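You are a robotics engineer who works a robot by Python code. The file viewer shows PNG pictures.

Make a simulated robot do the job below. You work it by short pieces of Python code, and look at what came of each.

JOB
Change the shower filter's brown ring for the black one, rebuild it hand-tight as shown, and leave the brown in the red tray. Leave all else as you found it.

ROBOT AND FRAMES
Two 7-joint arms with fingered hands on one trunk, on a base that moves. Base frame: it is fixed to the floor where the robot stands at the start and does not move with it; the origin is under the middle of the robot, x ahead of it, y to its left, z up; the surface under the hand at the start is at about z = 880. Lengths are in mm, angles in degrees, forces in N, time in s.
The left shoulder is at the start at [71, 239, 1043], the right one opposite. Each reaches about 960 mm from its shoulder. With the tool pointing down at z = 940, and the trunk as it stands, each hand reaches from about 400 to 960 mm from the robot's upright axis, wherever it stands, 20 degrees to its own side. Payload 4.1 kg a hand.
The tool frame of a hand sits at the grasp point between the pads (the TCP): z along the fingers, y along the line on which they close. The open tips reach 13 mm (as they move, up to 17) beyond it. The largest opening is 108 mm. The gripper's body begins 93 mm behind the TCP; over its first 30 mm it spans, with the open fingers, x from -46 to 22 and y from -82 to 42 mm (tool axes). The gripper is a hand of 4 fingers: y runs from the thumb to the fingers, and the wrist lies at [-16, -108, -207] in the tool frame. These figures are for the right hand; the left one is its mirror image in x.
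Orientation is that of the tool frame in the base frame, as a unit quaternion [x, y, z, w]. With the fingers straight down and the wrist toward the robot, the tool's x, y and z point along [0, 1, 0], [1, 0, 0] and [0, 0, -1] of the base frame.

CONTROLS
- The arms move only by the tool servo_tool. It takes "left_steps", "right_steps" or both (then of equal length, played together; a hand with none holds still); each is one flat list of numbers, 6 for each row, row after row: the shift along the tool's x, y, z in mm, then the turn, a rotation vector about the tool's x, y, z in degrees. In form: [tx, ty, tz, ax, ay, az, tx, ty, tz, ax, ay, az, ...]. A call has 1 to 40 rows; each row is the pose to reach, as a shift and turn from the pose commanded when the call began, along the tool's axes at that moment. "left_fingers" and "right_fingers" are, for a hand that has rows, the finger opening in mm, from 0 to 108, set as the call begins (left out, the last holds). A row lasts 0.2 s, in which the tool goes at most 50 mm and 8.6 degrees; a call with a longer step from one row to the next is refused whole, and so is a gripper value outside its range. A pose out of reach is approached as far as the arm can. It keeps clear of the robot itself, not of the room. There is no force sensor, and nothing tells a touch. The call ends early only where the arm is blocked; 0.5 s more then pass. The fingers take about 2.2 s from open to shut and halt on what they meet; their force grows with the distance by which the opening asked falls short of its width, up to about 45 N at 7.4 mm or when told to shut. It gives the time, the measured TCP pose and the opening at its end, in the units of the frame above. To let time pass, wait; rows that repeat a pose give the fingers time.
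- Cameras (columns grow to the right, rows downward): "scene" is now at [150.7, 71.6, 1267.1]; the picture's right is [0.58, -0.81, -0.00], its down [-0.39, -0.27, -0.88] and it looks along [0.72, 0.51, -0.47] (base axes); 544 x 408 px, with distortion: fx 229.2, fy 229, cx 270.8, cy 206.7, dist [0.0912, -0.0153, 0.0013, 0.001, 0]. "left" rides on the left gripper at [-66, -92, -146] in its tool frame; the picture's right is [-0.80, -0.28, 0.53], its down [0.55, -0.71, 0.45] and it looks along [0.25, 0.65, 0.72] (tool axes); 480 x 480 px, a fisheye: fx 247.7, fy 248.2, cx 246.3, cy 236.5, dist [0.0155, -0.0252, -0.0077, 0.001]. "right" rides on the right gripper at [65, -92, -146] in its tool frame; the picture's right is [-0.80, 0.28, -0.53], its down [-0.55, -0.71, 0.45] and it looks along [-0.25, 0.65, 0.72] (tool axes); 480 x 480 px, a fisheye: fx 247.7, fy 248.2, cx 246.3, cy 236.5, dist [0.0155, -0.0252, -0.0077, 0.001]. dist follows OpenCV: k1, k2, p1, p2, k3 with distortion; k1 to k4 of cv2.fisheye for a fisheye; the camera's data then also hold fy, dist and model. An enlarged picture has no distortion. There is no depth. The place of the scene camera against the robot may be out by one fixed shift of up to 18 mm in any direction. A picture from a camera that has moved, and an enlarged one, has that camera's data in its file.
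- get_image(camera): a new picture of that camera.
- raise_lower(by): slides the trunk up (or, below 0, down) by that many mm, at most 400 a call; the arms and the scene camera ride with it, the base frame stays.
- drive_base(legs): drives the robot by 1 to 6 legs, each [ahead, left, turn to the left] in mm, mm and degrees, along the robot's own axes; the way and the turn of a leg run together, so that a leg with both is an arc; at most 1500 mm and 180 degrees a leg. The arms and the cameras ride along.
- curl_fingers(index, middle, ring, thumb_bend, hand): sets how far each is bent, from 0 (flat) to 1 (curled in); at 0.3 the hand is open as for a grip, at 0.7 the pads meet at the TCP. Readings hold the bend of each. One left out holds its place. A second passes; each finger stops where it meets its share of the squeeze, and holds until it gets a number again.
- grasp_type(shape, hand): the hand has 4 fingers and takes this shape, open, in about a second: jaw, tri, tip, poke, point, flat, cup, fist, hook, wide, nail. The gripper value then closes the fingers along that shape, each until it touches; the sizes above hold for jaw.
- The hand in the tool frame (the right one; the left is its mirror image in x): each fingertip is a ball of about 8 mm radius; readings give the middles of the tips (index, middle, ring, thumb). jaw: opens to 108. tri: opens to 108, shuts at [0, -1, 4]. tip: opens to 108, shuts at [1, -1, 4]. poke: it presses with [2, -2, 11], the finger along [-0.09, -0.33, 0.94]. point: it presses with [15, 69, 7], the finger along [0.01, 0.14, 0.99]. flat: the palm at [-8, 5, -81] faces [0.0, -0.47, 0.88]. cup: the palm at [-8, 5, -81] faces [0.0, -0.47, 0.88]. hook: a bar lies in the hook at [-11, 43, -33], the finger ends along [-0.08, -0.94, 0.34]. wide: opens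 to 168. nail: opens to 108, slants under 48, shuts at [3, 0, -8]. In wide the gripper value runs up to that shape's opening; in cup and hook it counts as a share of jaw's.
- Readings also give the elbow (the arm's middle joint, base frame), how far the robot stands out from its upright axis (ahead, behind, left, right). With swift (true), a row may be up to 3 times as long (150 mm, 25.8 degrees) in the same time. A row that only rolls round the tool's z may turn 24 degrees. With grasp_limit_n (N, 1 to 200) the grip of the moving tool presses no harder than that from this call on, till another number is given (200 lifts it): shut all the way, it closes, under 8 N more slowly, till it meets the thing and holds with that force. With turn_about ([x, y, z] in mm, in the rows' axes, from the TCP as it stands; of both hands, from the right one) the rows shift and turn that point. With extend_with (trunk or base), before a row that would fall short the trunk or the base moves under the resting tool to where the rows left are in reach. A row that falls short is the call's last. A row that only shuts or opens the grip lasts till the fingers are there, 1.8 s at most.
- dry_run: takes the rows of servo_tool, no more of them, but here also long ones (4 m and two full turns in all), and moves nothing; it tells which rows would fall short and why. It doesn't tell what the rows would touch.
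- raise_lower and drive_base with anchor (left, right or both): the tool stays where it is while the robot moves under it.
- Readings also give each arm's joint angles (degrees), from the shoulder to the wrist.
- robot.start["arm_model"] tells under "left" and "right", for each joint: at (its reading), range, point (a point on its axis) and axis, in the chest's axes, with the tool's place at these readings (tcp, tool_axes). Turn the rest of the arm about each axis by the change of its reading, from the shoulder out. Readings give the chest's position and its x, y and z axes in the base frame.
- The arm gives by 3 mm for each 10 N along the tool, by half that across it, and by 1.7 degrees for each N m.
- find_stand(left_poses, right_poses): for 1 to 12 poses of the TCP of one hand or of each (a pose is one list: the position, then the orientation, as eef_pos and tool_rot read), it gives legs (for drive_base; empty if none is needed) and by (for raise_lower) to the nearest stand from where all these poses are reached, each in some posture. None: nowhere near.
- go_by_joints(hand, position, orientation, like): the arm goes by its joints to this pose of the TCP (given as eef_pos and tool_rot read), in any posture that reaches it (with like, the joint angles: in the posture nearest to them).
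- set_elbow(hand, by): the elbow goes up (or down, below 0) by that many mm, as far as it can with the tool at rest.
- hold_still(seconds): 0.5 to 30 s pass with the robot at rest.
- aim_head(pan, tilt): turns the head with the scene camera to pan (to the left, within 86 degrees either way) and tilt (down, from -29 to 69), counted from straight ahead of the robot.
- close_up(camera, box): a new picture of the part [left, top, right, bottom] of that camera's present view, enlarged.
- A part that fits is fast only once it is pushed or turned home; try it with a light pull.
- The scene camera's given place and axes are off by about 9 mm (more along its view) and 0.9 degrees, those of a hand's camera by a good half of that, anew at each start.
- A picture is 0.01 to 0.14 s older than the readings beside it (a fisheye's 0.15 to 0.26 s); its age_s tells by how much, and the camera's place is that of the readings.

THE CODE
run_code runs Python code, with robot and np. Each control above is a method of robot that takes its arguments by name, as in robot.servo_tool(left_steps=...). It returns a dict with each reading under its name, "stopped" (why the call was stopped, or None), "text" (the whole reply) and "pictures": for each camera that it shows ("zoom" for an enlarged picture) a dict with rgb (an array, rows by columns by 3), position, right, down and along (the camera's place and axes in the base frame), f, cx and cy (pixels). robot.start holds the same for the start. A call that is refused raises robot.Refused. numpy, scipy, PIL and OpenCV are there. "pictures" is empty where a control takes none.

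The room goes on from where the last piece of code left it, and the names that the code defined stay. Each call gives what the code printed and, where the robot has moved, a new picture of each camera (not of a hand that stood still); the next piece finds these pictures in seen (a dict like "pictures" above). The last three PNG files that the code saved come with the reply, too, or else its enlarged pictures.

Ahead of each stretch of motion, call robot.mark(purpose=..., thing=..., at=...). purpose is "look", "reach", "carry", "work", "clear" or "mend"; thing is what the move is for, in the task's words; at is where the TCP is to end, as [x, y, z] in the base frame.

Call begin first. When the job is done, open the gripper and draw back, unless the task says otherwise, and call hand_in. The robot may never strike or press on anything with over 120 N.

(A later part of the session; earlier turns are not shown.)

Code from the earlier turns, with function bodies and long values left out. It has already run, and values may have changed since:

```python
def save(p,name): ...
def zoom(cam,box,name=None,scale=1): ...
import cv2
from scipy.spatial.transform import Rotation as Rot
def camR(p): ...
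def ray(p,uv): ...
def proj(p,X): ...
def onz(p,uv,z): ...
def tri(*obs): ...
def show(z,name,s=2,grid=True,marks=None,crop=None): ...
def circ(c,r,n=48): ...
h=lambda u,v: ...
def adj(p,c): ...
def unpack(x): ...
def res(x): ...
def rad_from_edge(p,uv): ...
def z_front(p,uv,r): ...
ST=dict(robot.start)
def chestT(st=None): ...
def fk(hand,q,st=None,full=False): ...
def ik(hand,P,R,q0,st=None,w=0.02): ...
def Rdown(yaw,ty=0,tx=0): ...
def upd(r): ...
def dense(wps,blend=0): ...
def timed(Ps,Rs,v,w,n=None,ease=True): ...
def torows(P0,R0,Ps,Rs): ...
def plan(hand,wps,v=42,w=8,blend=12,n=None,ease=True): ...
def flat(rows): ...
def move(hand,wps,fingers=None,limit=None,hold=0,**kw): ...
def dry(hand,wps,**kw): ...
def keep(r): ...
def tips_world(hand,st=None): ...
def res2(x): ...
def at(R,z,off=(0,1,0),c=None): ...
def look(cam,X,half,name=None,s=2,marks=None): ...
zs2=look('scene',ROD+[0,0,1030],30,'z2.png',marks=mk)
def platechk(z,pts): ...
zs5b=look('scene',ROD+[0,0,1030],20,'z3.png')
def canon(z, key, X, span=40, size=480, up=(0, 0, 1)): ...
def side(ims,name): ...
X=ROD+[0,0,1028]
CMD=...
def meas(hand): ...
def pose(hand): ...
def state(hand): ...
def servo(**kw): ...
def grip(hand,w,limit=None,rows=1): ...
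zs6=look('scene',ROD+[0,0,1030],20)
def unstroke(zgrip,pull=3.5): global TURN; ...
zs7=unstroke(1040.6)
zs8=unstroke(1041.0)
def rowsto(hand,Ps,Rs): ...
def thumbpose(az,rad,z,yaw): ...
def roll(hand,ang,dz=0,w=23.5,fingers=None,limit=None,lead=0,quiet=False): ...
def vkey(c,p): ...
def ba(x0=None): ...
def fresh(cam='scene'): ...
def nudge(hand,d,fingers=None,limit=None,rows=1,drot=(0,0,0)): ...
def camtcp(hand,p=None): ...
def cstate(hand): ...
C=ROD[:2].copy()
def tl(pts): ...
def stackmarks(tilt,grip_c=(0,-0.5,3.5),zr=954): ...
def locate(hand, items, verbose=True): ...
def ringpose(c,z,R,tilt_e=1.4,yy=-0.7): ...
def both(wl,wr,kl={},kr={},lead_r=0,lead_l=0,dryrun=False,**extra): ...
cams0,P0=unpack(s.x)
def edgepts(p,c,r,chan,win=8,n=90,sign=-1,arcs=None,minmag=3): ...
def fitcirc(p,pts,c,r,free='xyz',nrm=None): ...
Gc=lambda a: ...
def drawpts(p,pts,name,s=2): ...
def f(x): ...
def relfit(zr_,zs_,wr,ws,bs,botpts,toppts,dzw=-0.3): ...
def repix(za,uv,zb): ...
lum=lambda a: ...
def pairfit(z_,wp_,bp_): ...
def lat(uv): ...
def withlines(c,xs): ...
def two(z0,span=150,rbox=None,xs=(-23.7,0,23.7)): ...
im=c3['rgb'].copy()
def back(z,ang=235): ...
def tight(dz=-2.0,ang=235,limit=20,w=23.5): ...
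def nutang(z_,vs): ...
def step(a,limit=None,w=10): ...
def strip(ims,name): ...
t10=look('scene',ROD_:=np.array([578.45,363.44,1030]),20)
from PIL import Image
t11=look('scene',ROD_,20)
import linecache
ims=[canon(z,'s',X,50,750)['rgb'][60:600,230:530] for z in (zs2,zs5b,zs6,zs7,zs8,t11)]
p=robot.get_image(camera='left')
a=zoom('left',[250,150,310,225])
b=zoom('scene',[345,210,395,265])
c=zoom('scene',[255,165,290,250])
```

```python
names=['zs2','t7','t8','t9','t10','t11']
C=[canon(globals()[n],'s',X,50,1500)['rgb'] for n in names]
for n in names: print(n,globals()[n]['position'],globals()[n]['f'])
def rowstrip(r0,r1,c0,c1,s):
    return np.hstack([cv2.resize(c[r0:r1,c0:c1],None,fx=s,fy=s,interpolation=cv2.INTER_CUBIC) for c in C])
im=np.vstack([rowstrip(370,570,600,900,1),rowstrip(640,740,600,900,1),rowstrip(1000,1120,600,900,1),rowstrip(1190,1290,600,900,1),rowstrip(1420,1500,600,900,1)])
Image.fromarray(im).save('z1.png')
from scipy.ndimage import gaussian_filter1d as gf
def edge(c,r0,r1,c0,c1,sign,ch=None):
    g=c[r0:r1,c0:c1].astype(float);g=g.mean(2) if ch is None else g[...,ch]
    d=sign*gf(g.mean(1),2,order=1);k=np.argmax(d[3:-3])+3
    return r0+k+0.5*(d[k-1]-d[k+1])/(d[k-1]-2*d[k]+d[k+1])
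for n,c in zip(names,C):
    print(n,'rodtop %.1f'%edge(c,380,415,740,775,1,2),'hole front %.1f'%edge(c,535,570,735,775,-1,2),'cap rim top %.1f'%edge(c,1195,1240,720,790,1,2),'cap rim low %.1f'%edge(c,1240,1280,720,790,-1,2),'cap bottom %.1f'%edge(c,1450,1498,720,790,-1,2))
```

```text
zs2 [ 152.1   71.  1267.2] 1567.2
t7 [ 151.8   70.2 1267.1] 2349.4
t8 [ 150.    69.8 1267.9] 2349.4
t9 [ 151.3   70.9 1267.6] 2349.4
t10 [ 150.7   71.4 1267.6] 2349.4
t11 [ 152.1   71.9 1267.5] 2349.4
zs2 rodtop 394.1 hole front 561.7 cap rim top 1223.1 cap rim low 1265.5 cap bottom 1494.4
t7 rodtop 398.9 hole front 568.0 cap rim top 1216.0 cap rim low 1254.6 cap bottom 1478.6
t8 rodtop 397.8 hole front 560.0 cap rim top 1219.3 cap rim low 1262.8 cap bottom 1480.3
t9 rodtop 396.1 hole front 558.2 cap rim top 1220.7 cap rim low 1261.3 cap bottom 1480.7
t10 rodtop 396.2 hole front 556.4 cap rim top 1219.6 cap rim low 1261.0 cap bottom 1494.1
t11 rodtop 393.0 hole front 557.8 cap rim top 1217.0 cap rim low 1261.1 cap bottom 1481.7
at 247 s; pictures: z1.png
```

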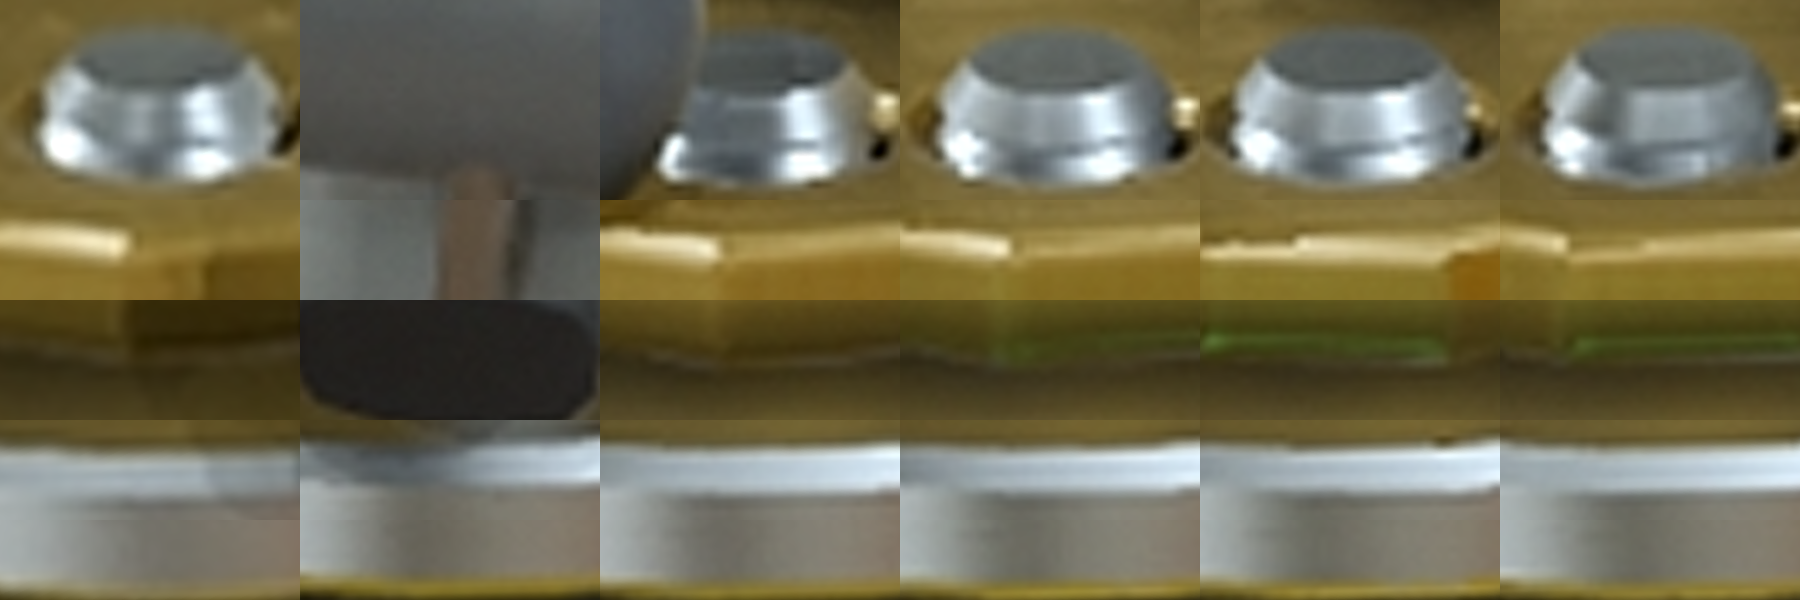

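```python
r=roll('left',-20,dz=-0.1,w=7);cstate('left')
t12=look('scene',ROD_,20)
side([canon(z,'s',X,50,750) for z in (t11,t12)],'z2.png')
```

```text
left t 248.7 cmd [ 578.2   363.   1037.99] err [ 2.5  -0.5   1.41] rot err [-0.75  0.35  0.17] w 18.1 q [113  90 -96  98 141 -69 -47] tips [[-11.1, 21.9, 5.1], [11.1, 12.8, 3.6], [27.4, -4.7, -71.0], [0.3, -17.5, 2.9]]
left cam tcp [ 582.    362.32 1039.73] err [ 3.8  -0.68  1.73] rot err [-0.87  0.44  0.21]
at 249 s; pictures: scene, left, z2.png
```

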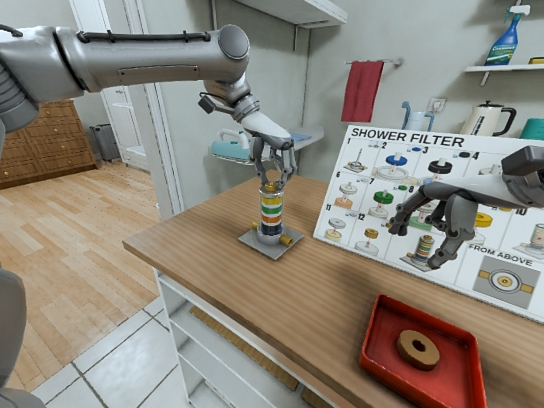

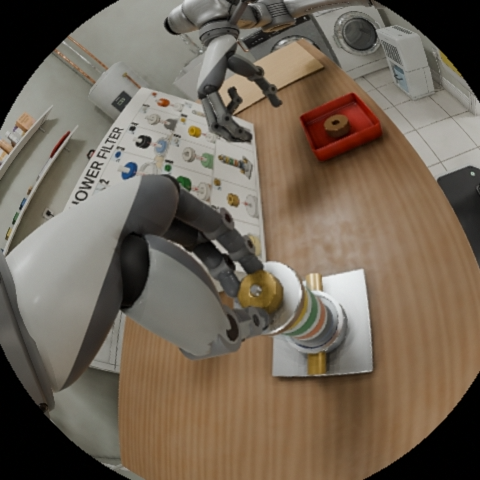

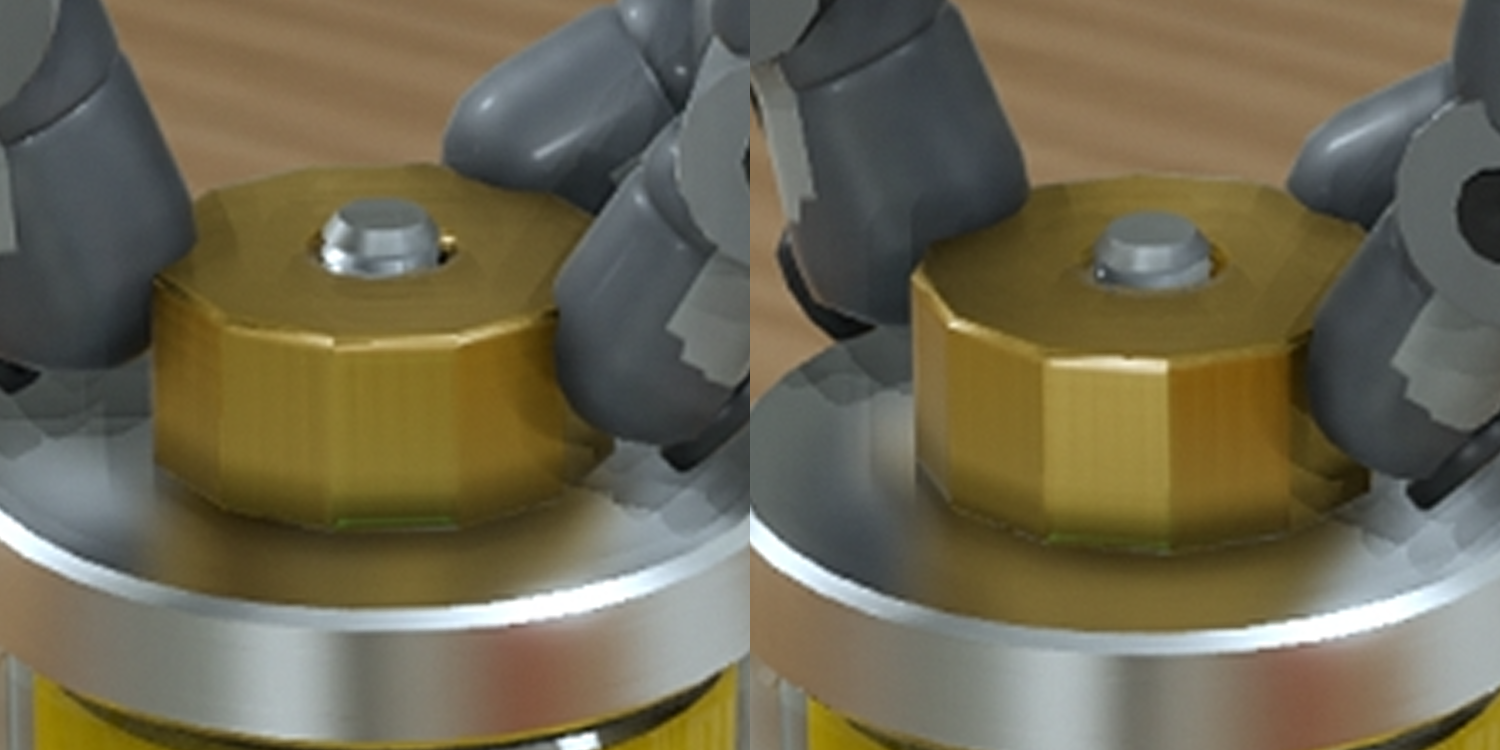

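```python
r=roll('left',-20,dz=-1.5,w=7);cstate('left')
t13=look('scene',ROD_,20)
side([canon(z,'s',X,50,750) for z in (t12,t13)],'z2.png')
print(ST['chest position'],ST['chest axes'],ST['robot x, y, heading'])
```

```text
left t 250.0 cmd [ 578.2   363.   1036.49] err [ 3.2  -2.3   5.21] rot err [-0.45  0.7  -0.62] w 0.1 q [110  84 -94  89 147 -81 -66] tips [[-10.7, -3.9, -0.3], [11.2, -8.8, -7.2], [27.4, -4.7, -71.0], [-8.4, 23.8, -13.3]]
left cam tcp [ 581.81  363.46 1042.91] err [3.61 0.46 6.42] rot err [-0.4   0.74 -0.26]
[4.9, 0.1, 1043.8] [[1.0, -0.0002, -0.005], [0.0002, 1.0, 0.0], [0.005, 0.0, 1.0]] [-0.9, 1.1, -0.1]
at 250 s; pictures: scene, left, z2.png
```

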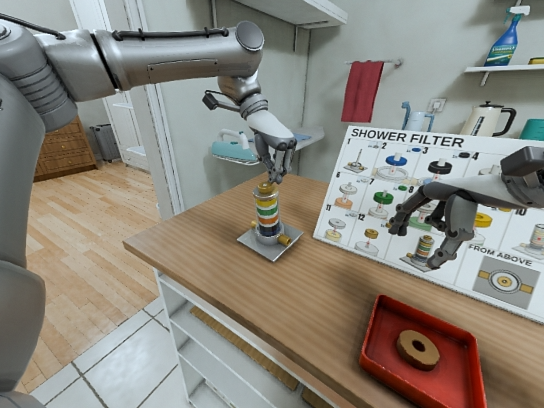

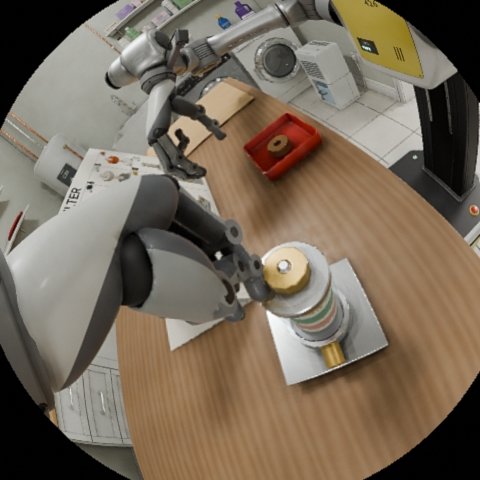

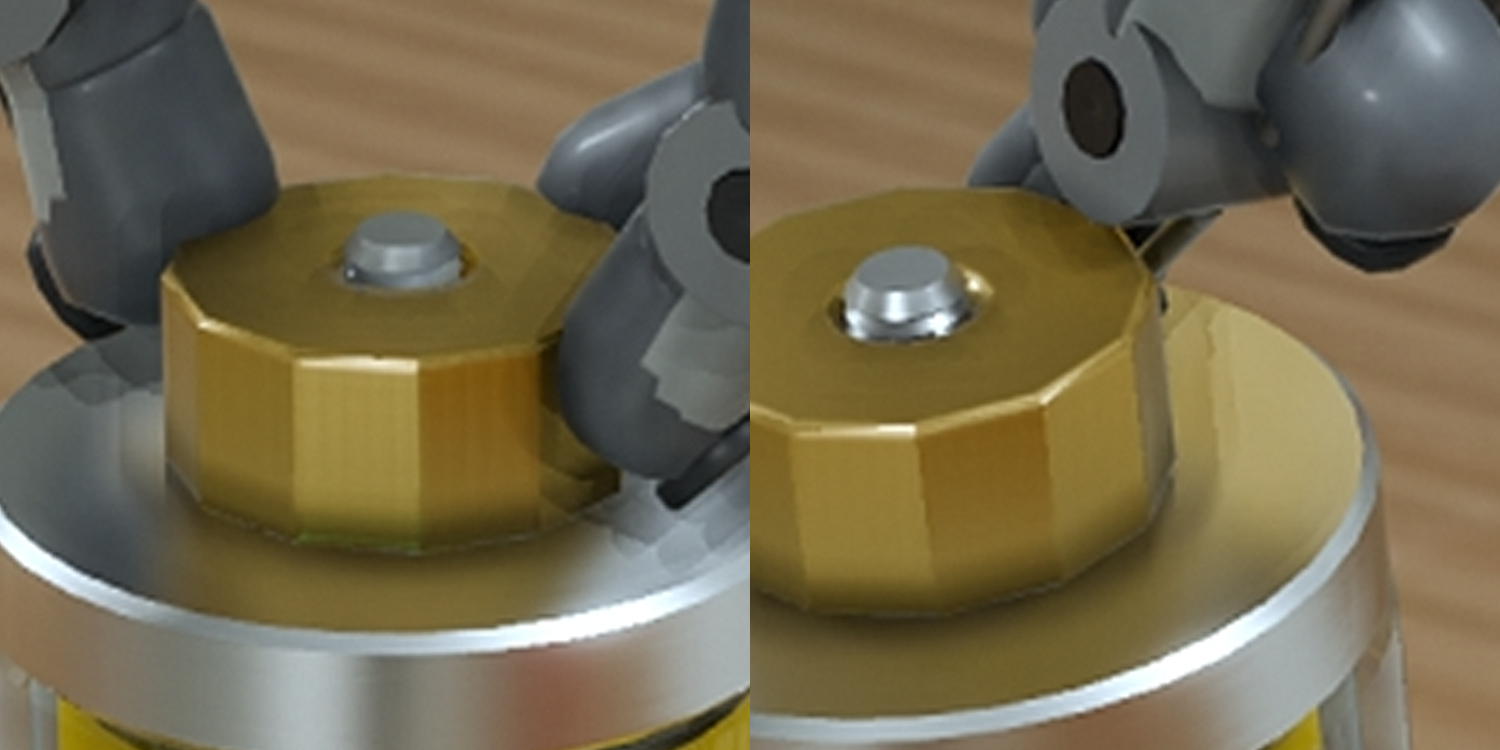

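```python
zA=look('scene',ROD_*[1,1,0]+[0,0,965],58,'z1.png')
zB=look('left',ROD_*[1,1,0]+[0,0,1000],110,'z2.png')
zC=look('right',ROD_*[1,1,0]+[0,0,975],75,'z3.png')
print(P0, ST['left_bend'])
```

```text
{'A': array([517.33, 423.34, 886.37]), 'B': array([518.75, 302.14, 886.37]), 'C': array([639.56, 303.55, 886.37]), 'D': array([638.14, 424.75, 886.37]), 'T': array([ 578.45,  363.44, 1039.01]), 'S': array([650.06, 274.24, 883.86]), 'tc': array([358.13, 656.14, 881.25]), 'tr1': array([523.45,  91.62, 908.34]), 'tr2': array([529.99, -34.7 , 910.21]), 'S2': array([ 839.12,  295.76, 1137.9 ])} [0.74, 0.76, 1.0, 0.87]
at 254 s; pictures: z1.png, z2.png, z3.png
```

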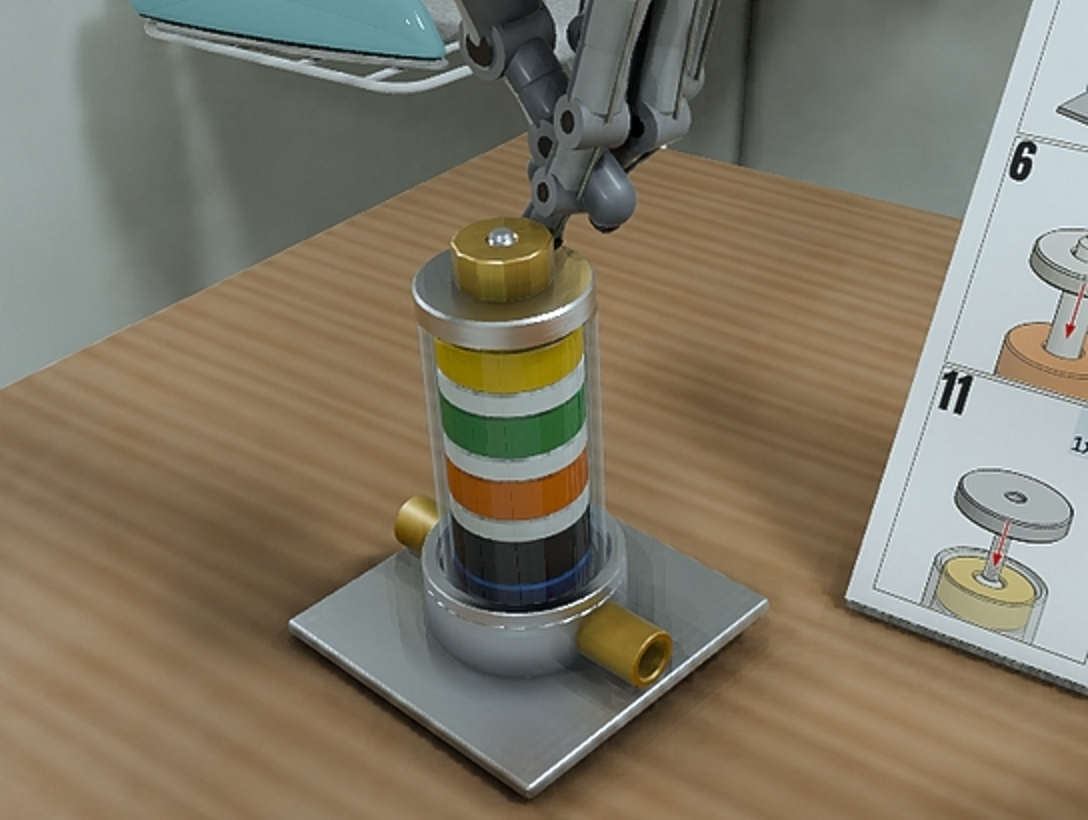

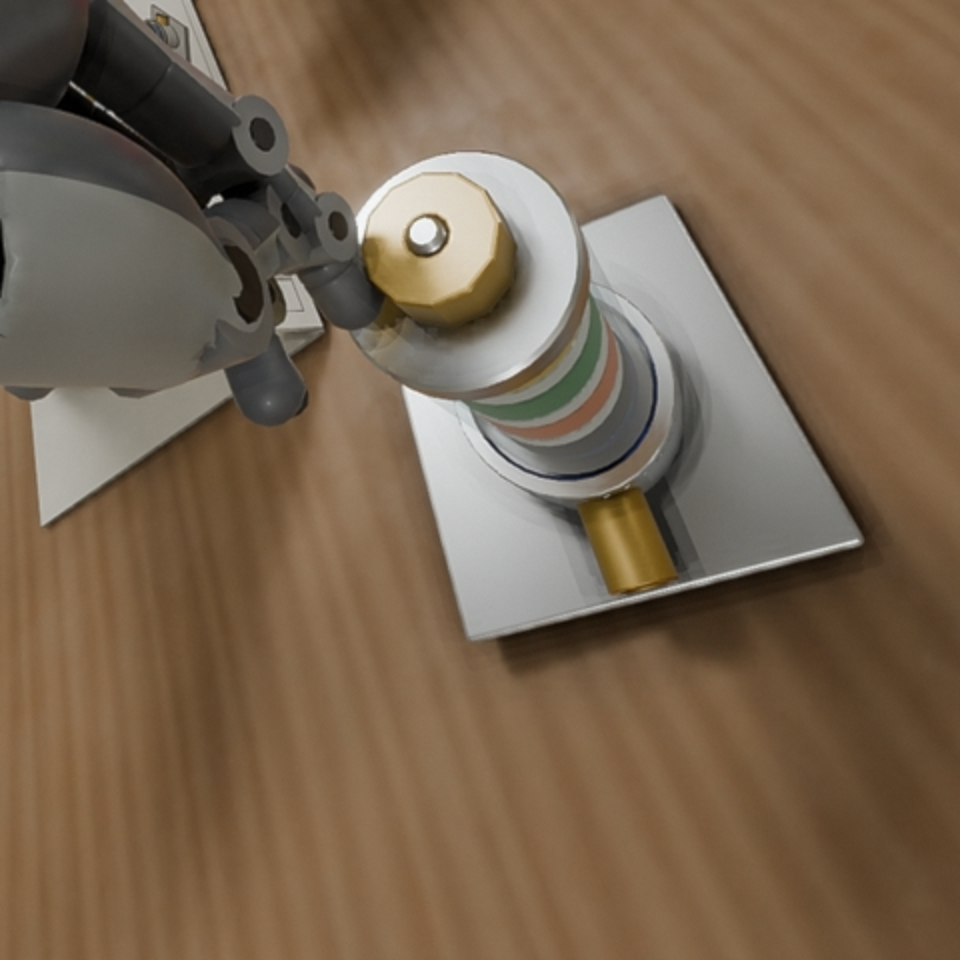

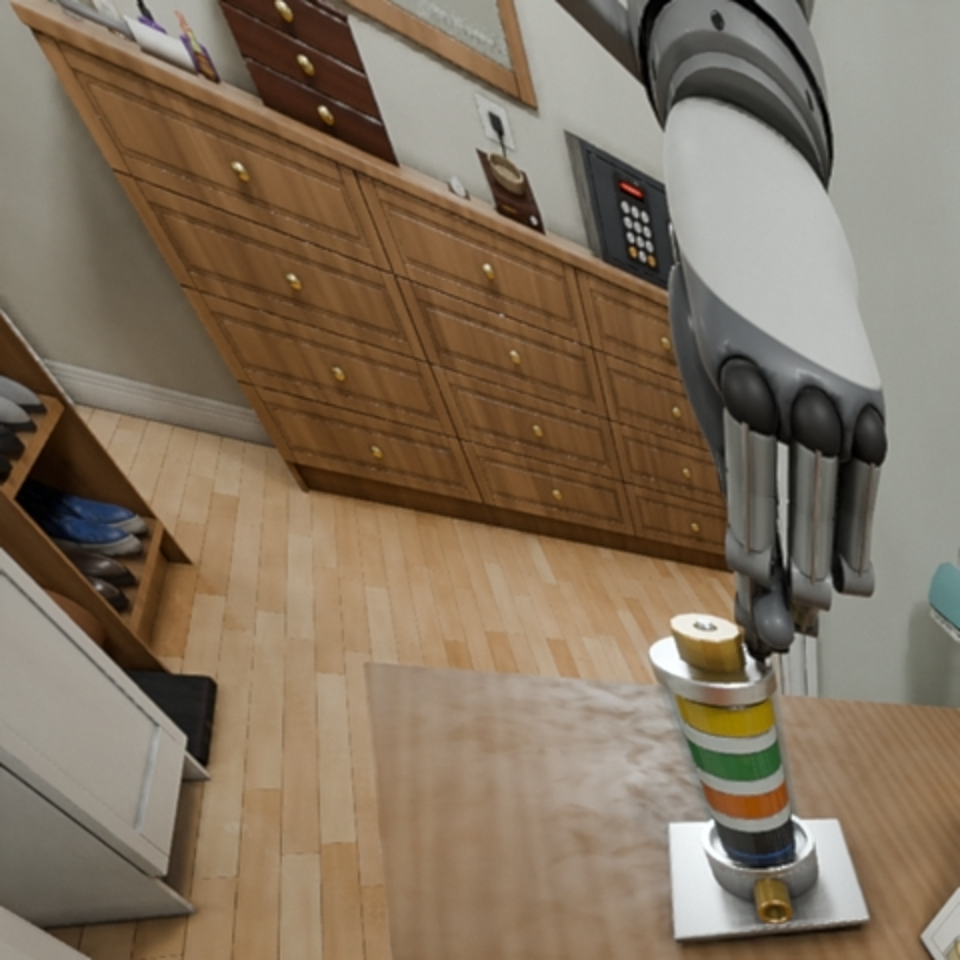

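```python
print(zA['rgb'].shape,zB['rgb'].shape,zC['rgb'].shape)
obs=[(adj(zA,cams0['s']),{'A':(290,625),'B':(529,791),'C':(768,601),'T':(502,235)}),
     (adj(zB,cams0['l']),{'A':(863,541),'B':(666,196),'D':(468,638),'T':(425,233)}),
     (adj(zC,cams0['r']),{'A':(670,822),'B':(675,937),'C':(868,921),'D':(837,819),'T':(705,625)})]
from scipy.optimize import least_squares
c0=np.array([578.45,363.44,881.])
def pose(x,p): return c0+x[:3]+Rot.from_rotvec(np.radians(x[3:6])).apply(p-c0)
def res(x,obs):
    return np.concatenate([proj(z,pose(x,P0[k]))[0]-np.array(h(*uv)) for z,d in obs for k,uv in d.items()])
for o in (obs[:1],obs[1:2],obs[2:],obs):
    s=least_squares(res,np.zeros(6),args=(o,));print(s.x,np.abs(s.fun).max(),{k:pose(s.x,P0[k]) for k in 'ABCDT'})
P,R=camtcp('left');print(P,[P+R@np.array(t) for t in ST['left_fingertips']])
```

```text
(410, 544, 3) (480, 480, 3) (480, 480, 3)
[-14.85  -4.51   5.03  -0.26  -5.47  -9.25] 0.5931711549633292 {'A': array([512.67, 427.91, 885.75]), 'B': array([494.58, 308.06, 885.5 ]), 'C': array([613.5 , 290.08, 897.01]), 'D': array([631.59, 409.94, 897.26]), 'T': array([ 548.66,  360.85, 1043.33])}
[-14.91  -3.72   6.91  -0.58  -5.31 -10.08] 0.7742296353655149 {'A': array([513.63, 429.44, 887.45]), 'B': array([493.79, 309.86, 887.82]), 'C': array([612.47, 290.2 , 899.06]), 'D': array([632.31, 409.78, 898.69]), 'T': array([ 549.12,  362.61, 1045.24])}
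[-16.3   -3.97   6.11   0.93  -5.45 -10.51] 0.6413538673535868 {'A': array([512.67, 429.49, 888.26]), 'B': array([492.09, 310.08, 885.39]), 'C': array([610.59, 289.38, 896.65]), 'D': array([631.17, 408.79, 899.52]), 'T': array([ 546.99,  358.31, 1044.39])}
[-14.91  -4.13   5.2   -0.33  -5.32  -9.84] 2.0693523153103115 {'A': array([513.33, 428.82, 886.01]), 'B': array([494.  , 309.15, 885.87]), 'C': array([612.76, 289.96, 897.09]), 'D': array([632.08, 409.62, 897.23]), 'T': array([ 549.02,  361.47, 1043.53])}
[ 582.31  360.58 1039.51] [array([ 571.76,  364.85, 1039.73]), array([ 593.79,  369.04, 1046.69]), array([ 609.57,  364.88, 1110.59]), array([ 573.03,  337.19, 1052.96])]
at 256 s; pictures: none, as the robot has not moved
```

```python
P,R=CMD['left']
robot.mark(purpose='mend',thing='shower filter',at=list(P+[30,-6,22]))
sh=[(1,-0.3,0.3),(3,-0.8,0.6),(5.5,-1.4,0.5),(8,-2,0.2),(10.5,-2.5,-0.3),(13,-3,-0.9),(15.5,-3.6,-1.5),(18,-4.2,-2),(20.5,-4.7,-2),(23.5,-5.2,-1),(27,-5.6,3),(29.5,-6,11),(30,-6,19),(30,-6,22)]
r=servo(left_steps=flat([np.r_[np.array(s_)@R,0,0,0] for s_ in sh]));state('left')
zA=look('scene',np.array([563,359,965.]),58,'z1.png')
zB=look('left',np.array([563,359,980.]),110,'z2.png')
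```

```text
left t 259.5 cmd [ 608.2   357.   1058.49] err [ 0.3  -0.2  -0.09] rot err [-0.11  0.    0.06] w 0.0 q [109  79 -91  80 147 -86 -67] tips [[-11.3, 1.4, 3.4], [11.2, -7.8, -1.7], [27.3, -5.9, -66.7], [-7.0, 24.2, -11.2]]
at 260 s; pictures: scene, left, z1.png, z2.png
```

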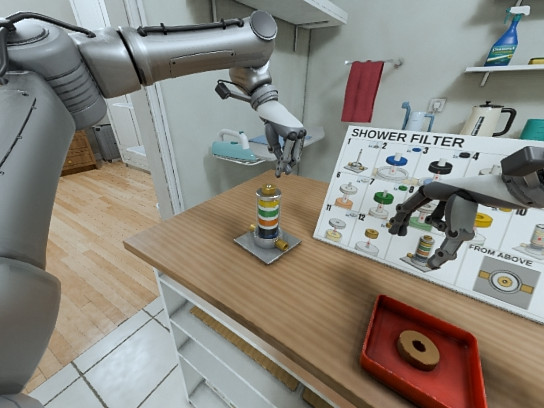

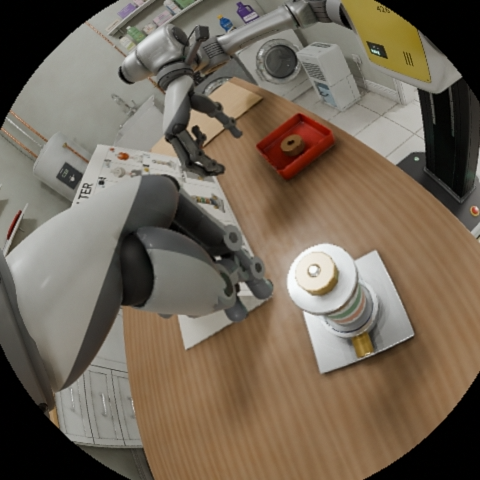

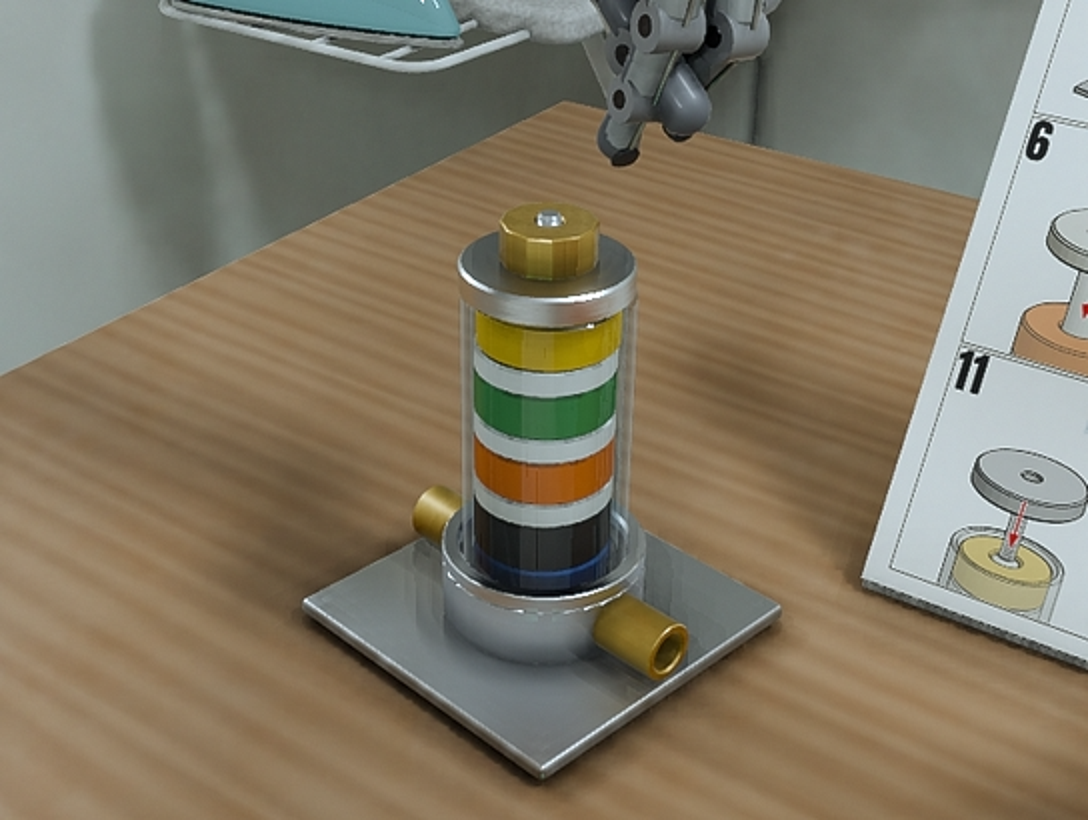

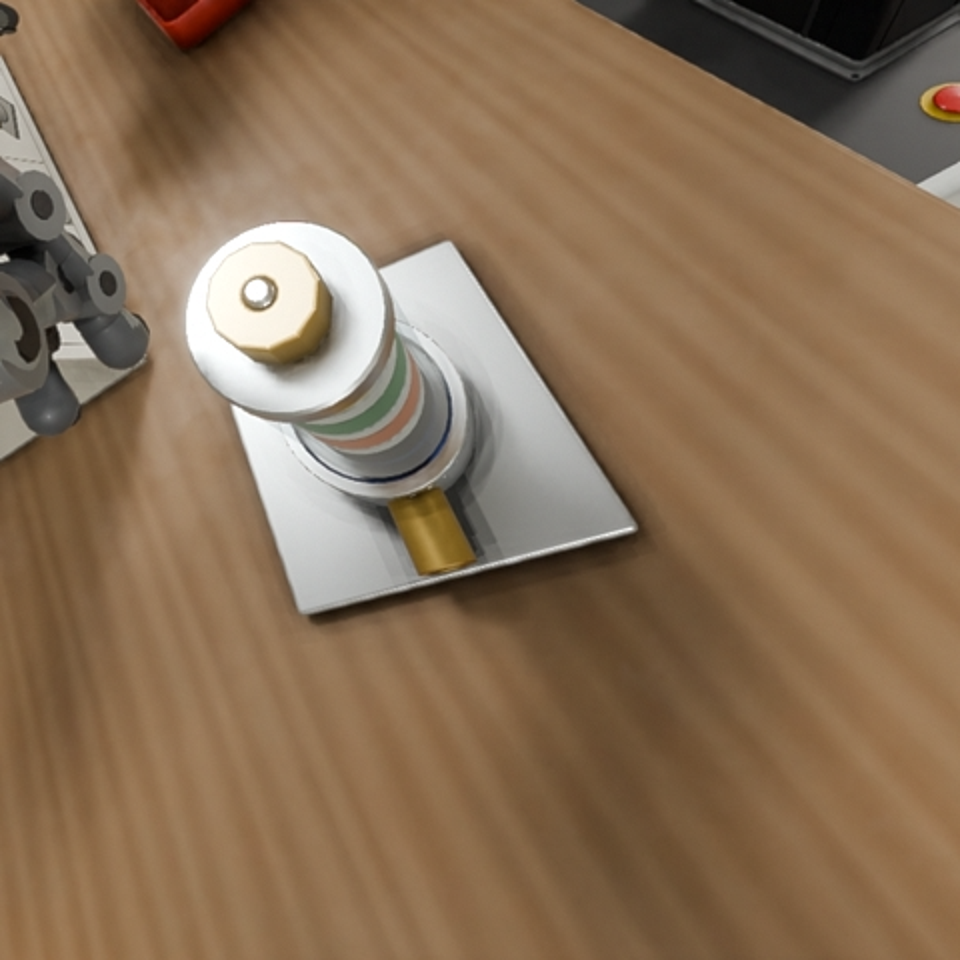

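```python
obs=[(adj(zA,cams0['s']),{'A':(304,603),'B':(541,771),'C':(781,609),'T':(549,217)}),
     (adj(zB,cams0['l']),{'A':(637,528),'B':(449,241),'D':(300,611),'T':(258,291)})]
for o in (obs[:1],obs[1:2],obs):
    s=least_squares(res,np.zeros(6),args=(o,));print(s.x,np.abs(s.fun).max(),{k:pose(s.x,P0[k]) for k in 'ABCDT'})
xF=s.x.copy();posef=pose
ROD2=posef(xF,P0['T'])*[1,1,0]
t14=look('scene',ROD2+[0,0,1030],20)
side([canon(zs2,'s',X,50,750),canon(t14,'s',ROD2+[0,0,1028],50,750)],'z2.png')
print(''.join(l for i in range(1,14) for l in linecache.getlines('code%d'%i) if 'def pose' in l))
```

```text
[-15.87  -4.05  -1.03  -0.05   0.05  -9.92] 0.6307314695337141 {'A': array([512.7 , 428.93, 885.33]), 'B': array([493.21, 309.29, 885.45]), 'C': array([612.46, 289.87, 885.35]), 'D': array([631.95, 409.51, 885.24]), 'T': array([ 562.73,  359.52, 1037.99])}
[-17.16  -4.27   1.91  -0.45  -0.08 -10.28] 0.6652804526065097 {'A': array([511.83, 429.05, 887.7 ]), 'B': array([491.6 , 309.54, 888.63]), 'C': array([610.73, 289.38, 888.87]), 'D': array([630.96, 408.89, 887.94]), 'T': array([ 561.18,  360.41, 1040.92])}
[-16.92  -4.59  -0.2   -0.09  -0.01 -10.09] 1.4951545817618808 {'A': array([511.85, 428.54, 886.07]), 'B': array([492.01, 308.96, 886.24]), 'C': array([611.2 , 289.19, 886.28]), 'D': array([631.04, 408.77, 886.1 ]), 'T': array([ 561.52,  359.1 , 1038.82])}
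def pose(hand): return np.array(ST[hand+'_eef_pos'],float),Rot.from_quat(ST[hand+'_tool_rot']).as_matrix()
at 262 s; pictures: z2.png
```

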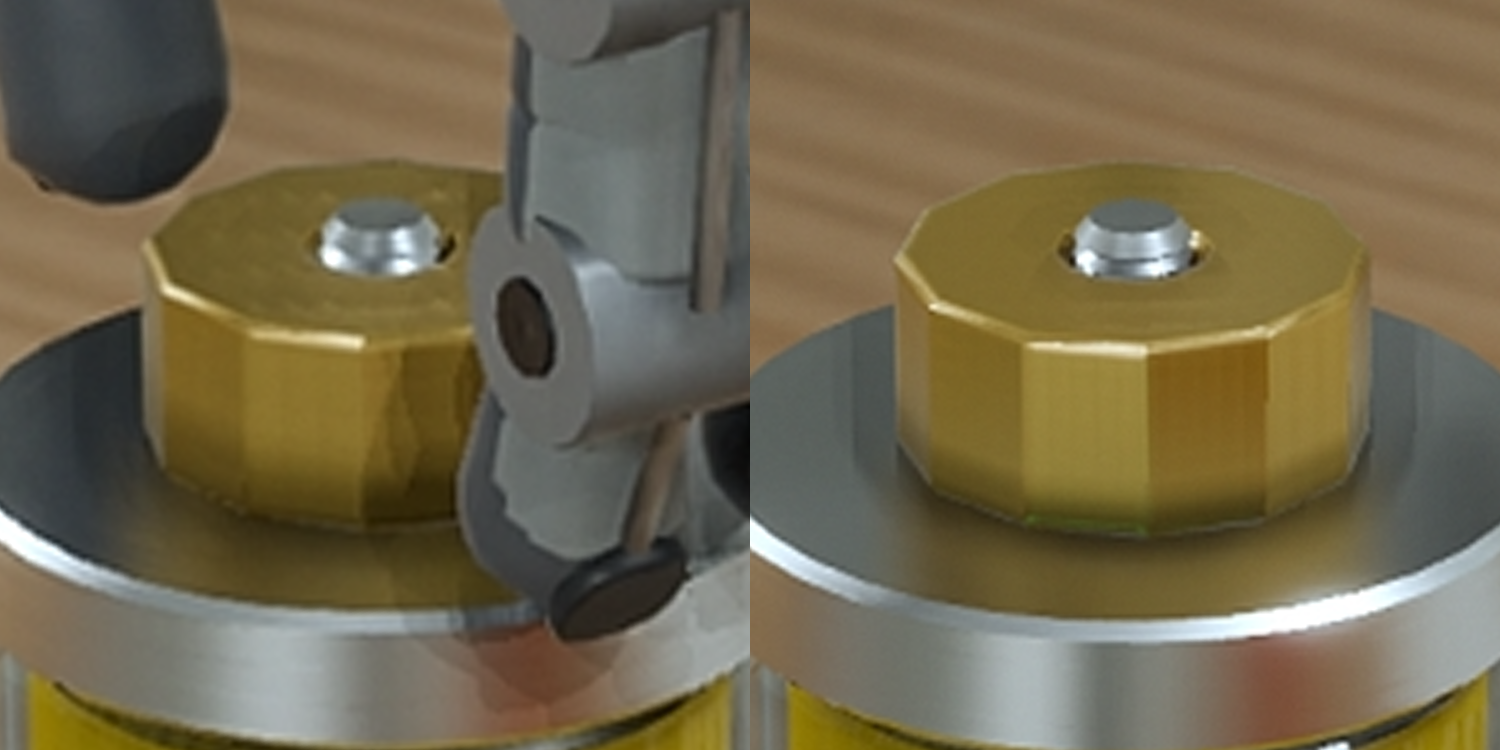

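```python
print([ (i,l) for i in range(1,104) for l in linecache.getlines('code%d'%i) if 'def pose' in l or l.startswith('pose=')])
def pose(hand): return CMD[hand]
pl_=robot.get_image(camera='left')['pictures']['left']
Pn,Rn=camtcp('left')
def camat(P,yaw,e):
    R=Rdown(yaw)@Rot.from_rotvec(np.radians(e)).as_matrix();q=dict(pl_);M=R@Rn.T
    q['position']=np.array(P)+M@(np.array(pl_['position'])-Pn)
    for k in('right','down','along'): q[k]=M@np.array(pl_[k])
    return adj(q,cams0['l'])
for nm,cam,d in [('t10',camat([578,364.1,1038.5],-32,[0,0,0]),{'B':(383,305),'A':(328,395),'C':(302,267)}),
                 ('t11',camat([581.2,365.5,1039.4],-52,[-.65,.14,-.43]),{'B':(375,282),'A':(354,386),'D':(262,363)}),
                 ('t12',camat([582,362.32,1039.73],-72,[-.87,.44,.21]),{'B':(364,270),'A':(372,372),'D':(273,376)}),
                 ('t13',camat([581.8,363.46,1042.9],-92,[-.4,.74,-.26]),{'B':(348,259),'A':(386,345),'D':(287,383)}),
                 ('now',camat(Pn,-92,[0,0,0]),{'B':(376,252),'A':(413,334),'D':(321,372)})]:
    Q={k:np.ravel(onz(cam,uv,886.4)) for k,uv in d.items()};e=Q['A']-Q['B'];e0=P0['A']-P0['B']
    print(nm,'turn %.1f'%np.degrees(np.arctan2(e[1],e[0])-np.arctan2(e0[1],e0[0])),{k:(Q[k]-P0[k])[:2] for k in Q})
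```

```text
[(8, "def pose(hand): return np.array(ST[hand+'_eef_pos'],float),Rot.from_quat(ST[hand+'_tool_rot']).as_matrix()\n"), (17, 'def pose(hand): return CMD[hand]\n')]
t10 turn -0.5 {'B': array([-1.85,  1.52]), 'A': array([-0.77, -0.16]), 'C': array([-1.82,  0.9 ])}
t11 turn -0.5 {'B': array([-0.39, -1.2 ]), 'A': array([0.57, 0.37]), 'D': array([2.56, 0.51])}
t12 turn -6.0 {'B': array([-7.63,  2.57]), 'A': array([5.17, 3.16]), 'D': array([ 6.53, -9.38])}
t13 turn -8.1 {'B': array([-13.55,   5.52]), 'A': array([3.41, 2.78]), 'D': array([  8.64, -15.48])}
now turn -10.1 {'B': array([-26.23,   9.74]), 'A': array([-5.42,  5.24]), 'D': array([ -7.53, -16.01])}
at 262 s; pictures: none, as the robot has not moved
```

```python
s0=least_squares(lambda y:np.concatenate([proj(z,posef(np.array([y[0],y[1],0,0,0,y[2]]),P0[k]))[0]-np.array(h(*uv)) for z,d in [(adj(zA,cams0['s']),{'A':(304,603),'B':(541,771),'C':(781,609),'T':(549,217)}),(adj(zB,cams0['l']),{'A':(637,528),'B':(449,241),'D':(300,611),'T':(258,291)})] for k,uv in d.items()]),np.zeros(3))
print(s0.x);ROD2=np.array([578.45+s0.x[0],363.44+s0.x[1],0])
RH=Rdown(-5,68);PH=ROD2+[0,0,955]-RH[:,2]*1.0
wr=[(PH-RH[:,2]*150+[0,0,-12],Rdown(10,52)),(PH-RH[:,2]*75,RH),(PH-RH[:,2]*25,RH)]
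dry('right',wr+[(PH,RH)])
P,R=CMD['left']
wl=[(P+[-15,0,8],Rdown(-70)),(ROD2+[0,0,1066],Rdown(-15)),(ROD2+[0,0,1058],Rdown(-6))]
dry('left',wl,w=12 if False else 8)
```

```text
[-16.97  -4.52 -10.06]
12 every row is in reach
right fingertips at the last pose, as now bent (base frame): [[602.0, 362.0, 965.0], [602.0, 354.0, 947.0], [547.0, 292.0, 954.0], [519.0, 362.0, 952.0]]
13 every row is in reach
left fingertips at the last pose, as now bent (base frame): [[562.0, 348.0, 1055.0], [553.0, 370.0, 1062.0], [560.0, 387.0, 1127.0], [585.0, 349.0, 1069.0]]
at 262 s; pictures: scene
```

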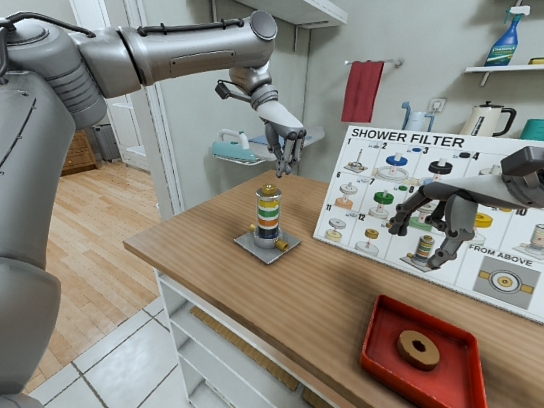

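```python
robot.mark(purpose='reach',thing='shower filter',at=list(PH))
both(wl,wr+[(PH,RH)],kl=dict(w=8),kr=dict(v=36),left_fingers=42,right_fingers=84)
cstate('left');cstate('right')
zR=look('right',ROD2+[0,0,960],90,'z1.png')
zA=look('scene',ROD2+[0,0,975],55,'z2.png')
print(tips_world('right') if False else [np.round(camtcp('right')[0]+camtcp('right')[1]@np.array(t),1) for t in ST['right_fingertips']])
```

```text
left t 264.9 cmd [ 561.48  358.92 1058.  ] err [-0.18  0.48  0.2 ] rot err [-0.18 -0.31 -0.08] w 16.3 q [ 129   98 -110  127   91  -62   49] tips [[-9.4, -2.4, -2.6], [8.5, 28.0, 4.2], [27.2, -8.6, -59.6], [-7.4, 23.4, -15.1]]
right t 264.9 cmd [561.4  358.   955.37] err [-2.    0.8  -0.67] rot err [ 0.25  0.26 -0.13] w 85.6 q [  80    8  -58   92 -160   58  -46] tips [[10.8, 48.2, 4.7], [-9.3, 49.6, 3.8], [-26.8, -7.6, -60.1], [-6.4, -50.0, 3.0]]
left cam tcp [ 562.75  359.32 1057.49] err [ 1.27  0.4  -0.51] rot err [-0.13 -0.36  0.03]
right cam tcp [558.54 359.79 955.06] err [-2.86  1.8  -0.31] rot err [ 0.4   0.13 -0.14]
[array([607.5, 364.2, 963. ]), array([608.2, 355.8, 944.7]), array([545.9, 294.7, 952.3]), array([509. , 364.1, 947.7])]
at 267 s; pictures: scene, right, left, z1.png, z2.png
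```

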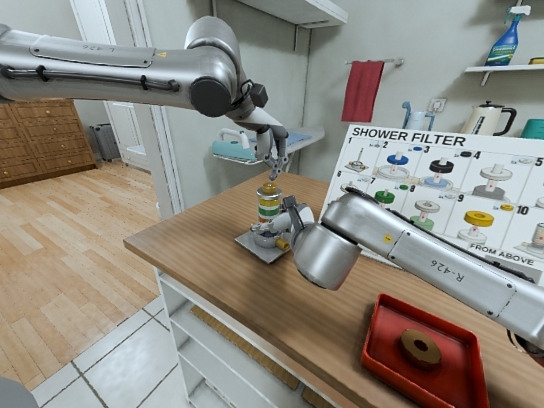

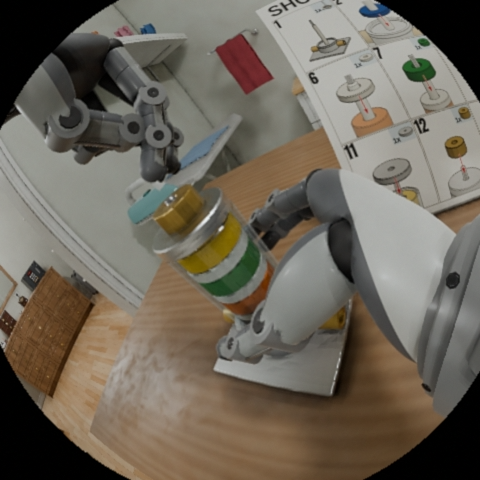

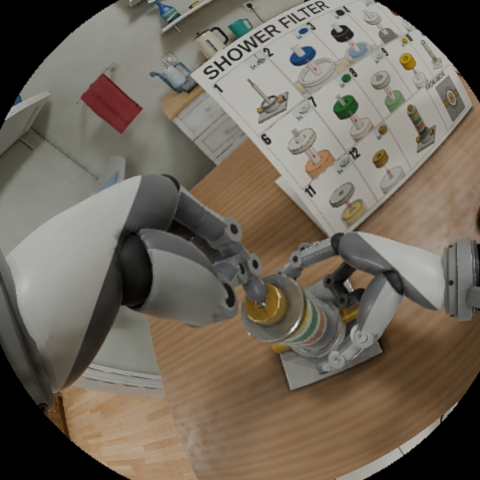

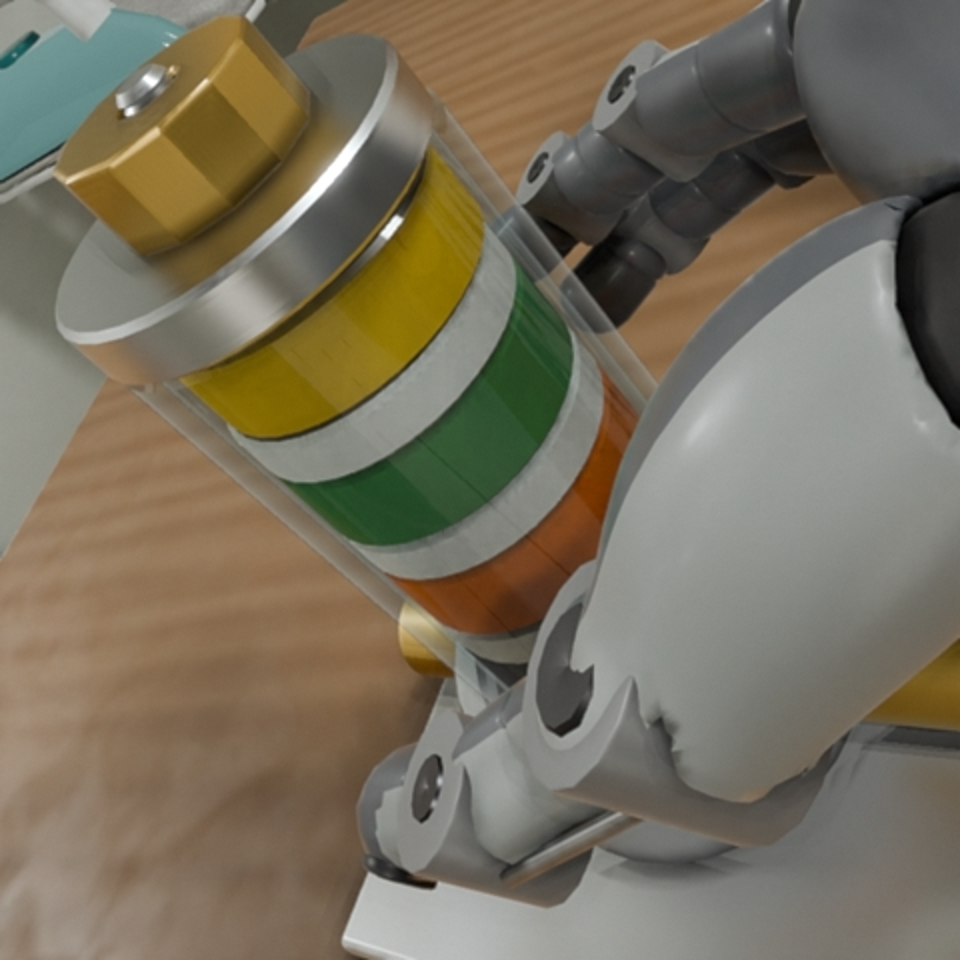

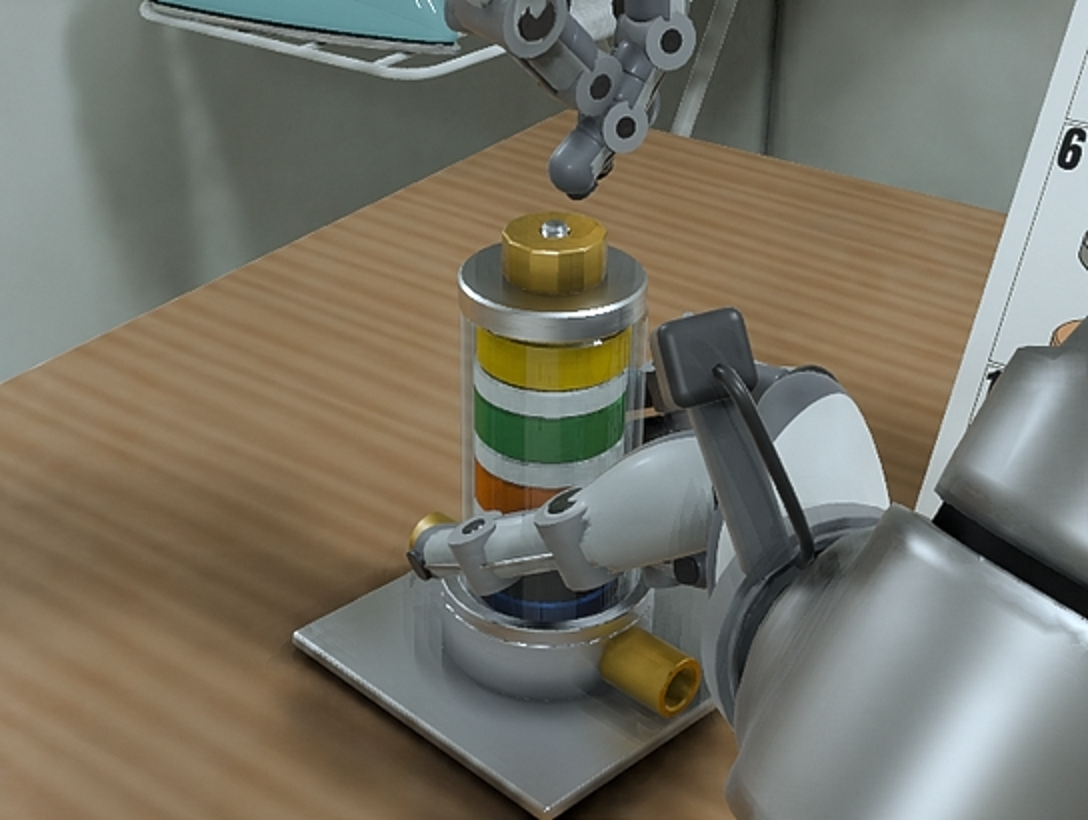

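```python
Pl=ROD2+[8,0,1075]
a=look('scene',Pl,22,'z1.png');b=look('right',Pl,65,'z2.png');c=look('left',Pl,60,'z3.png')
print(ST['left_bend'])
```

```text
[0.74, 0.55, 0.95, 0.84]
at 270 s; pictures: z1.png, z2.png, z3.png
```

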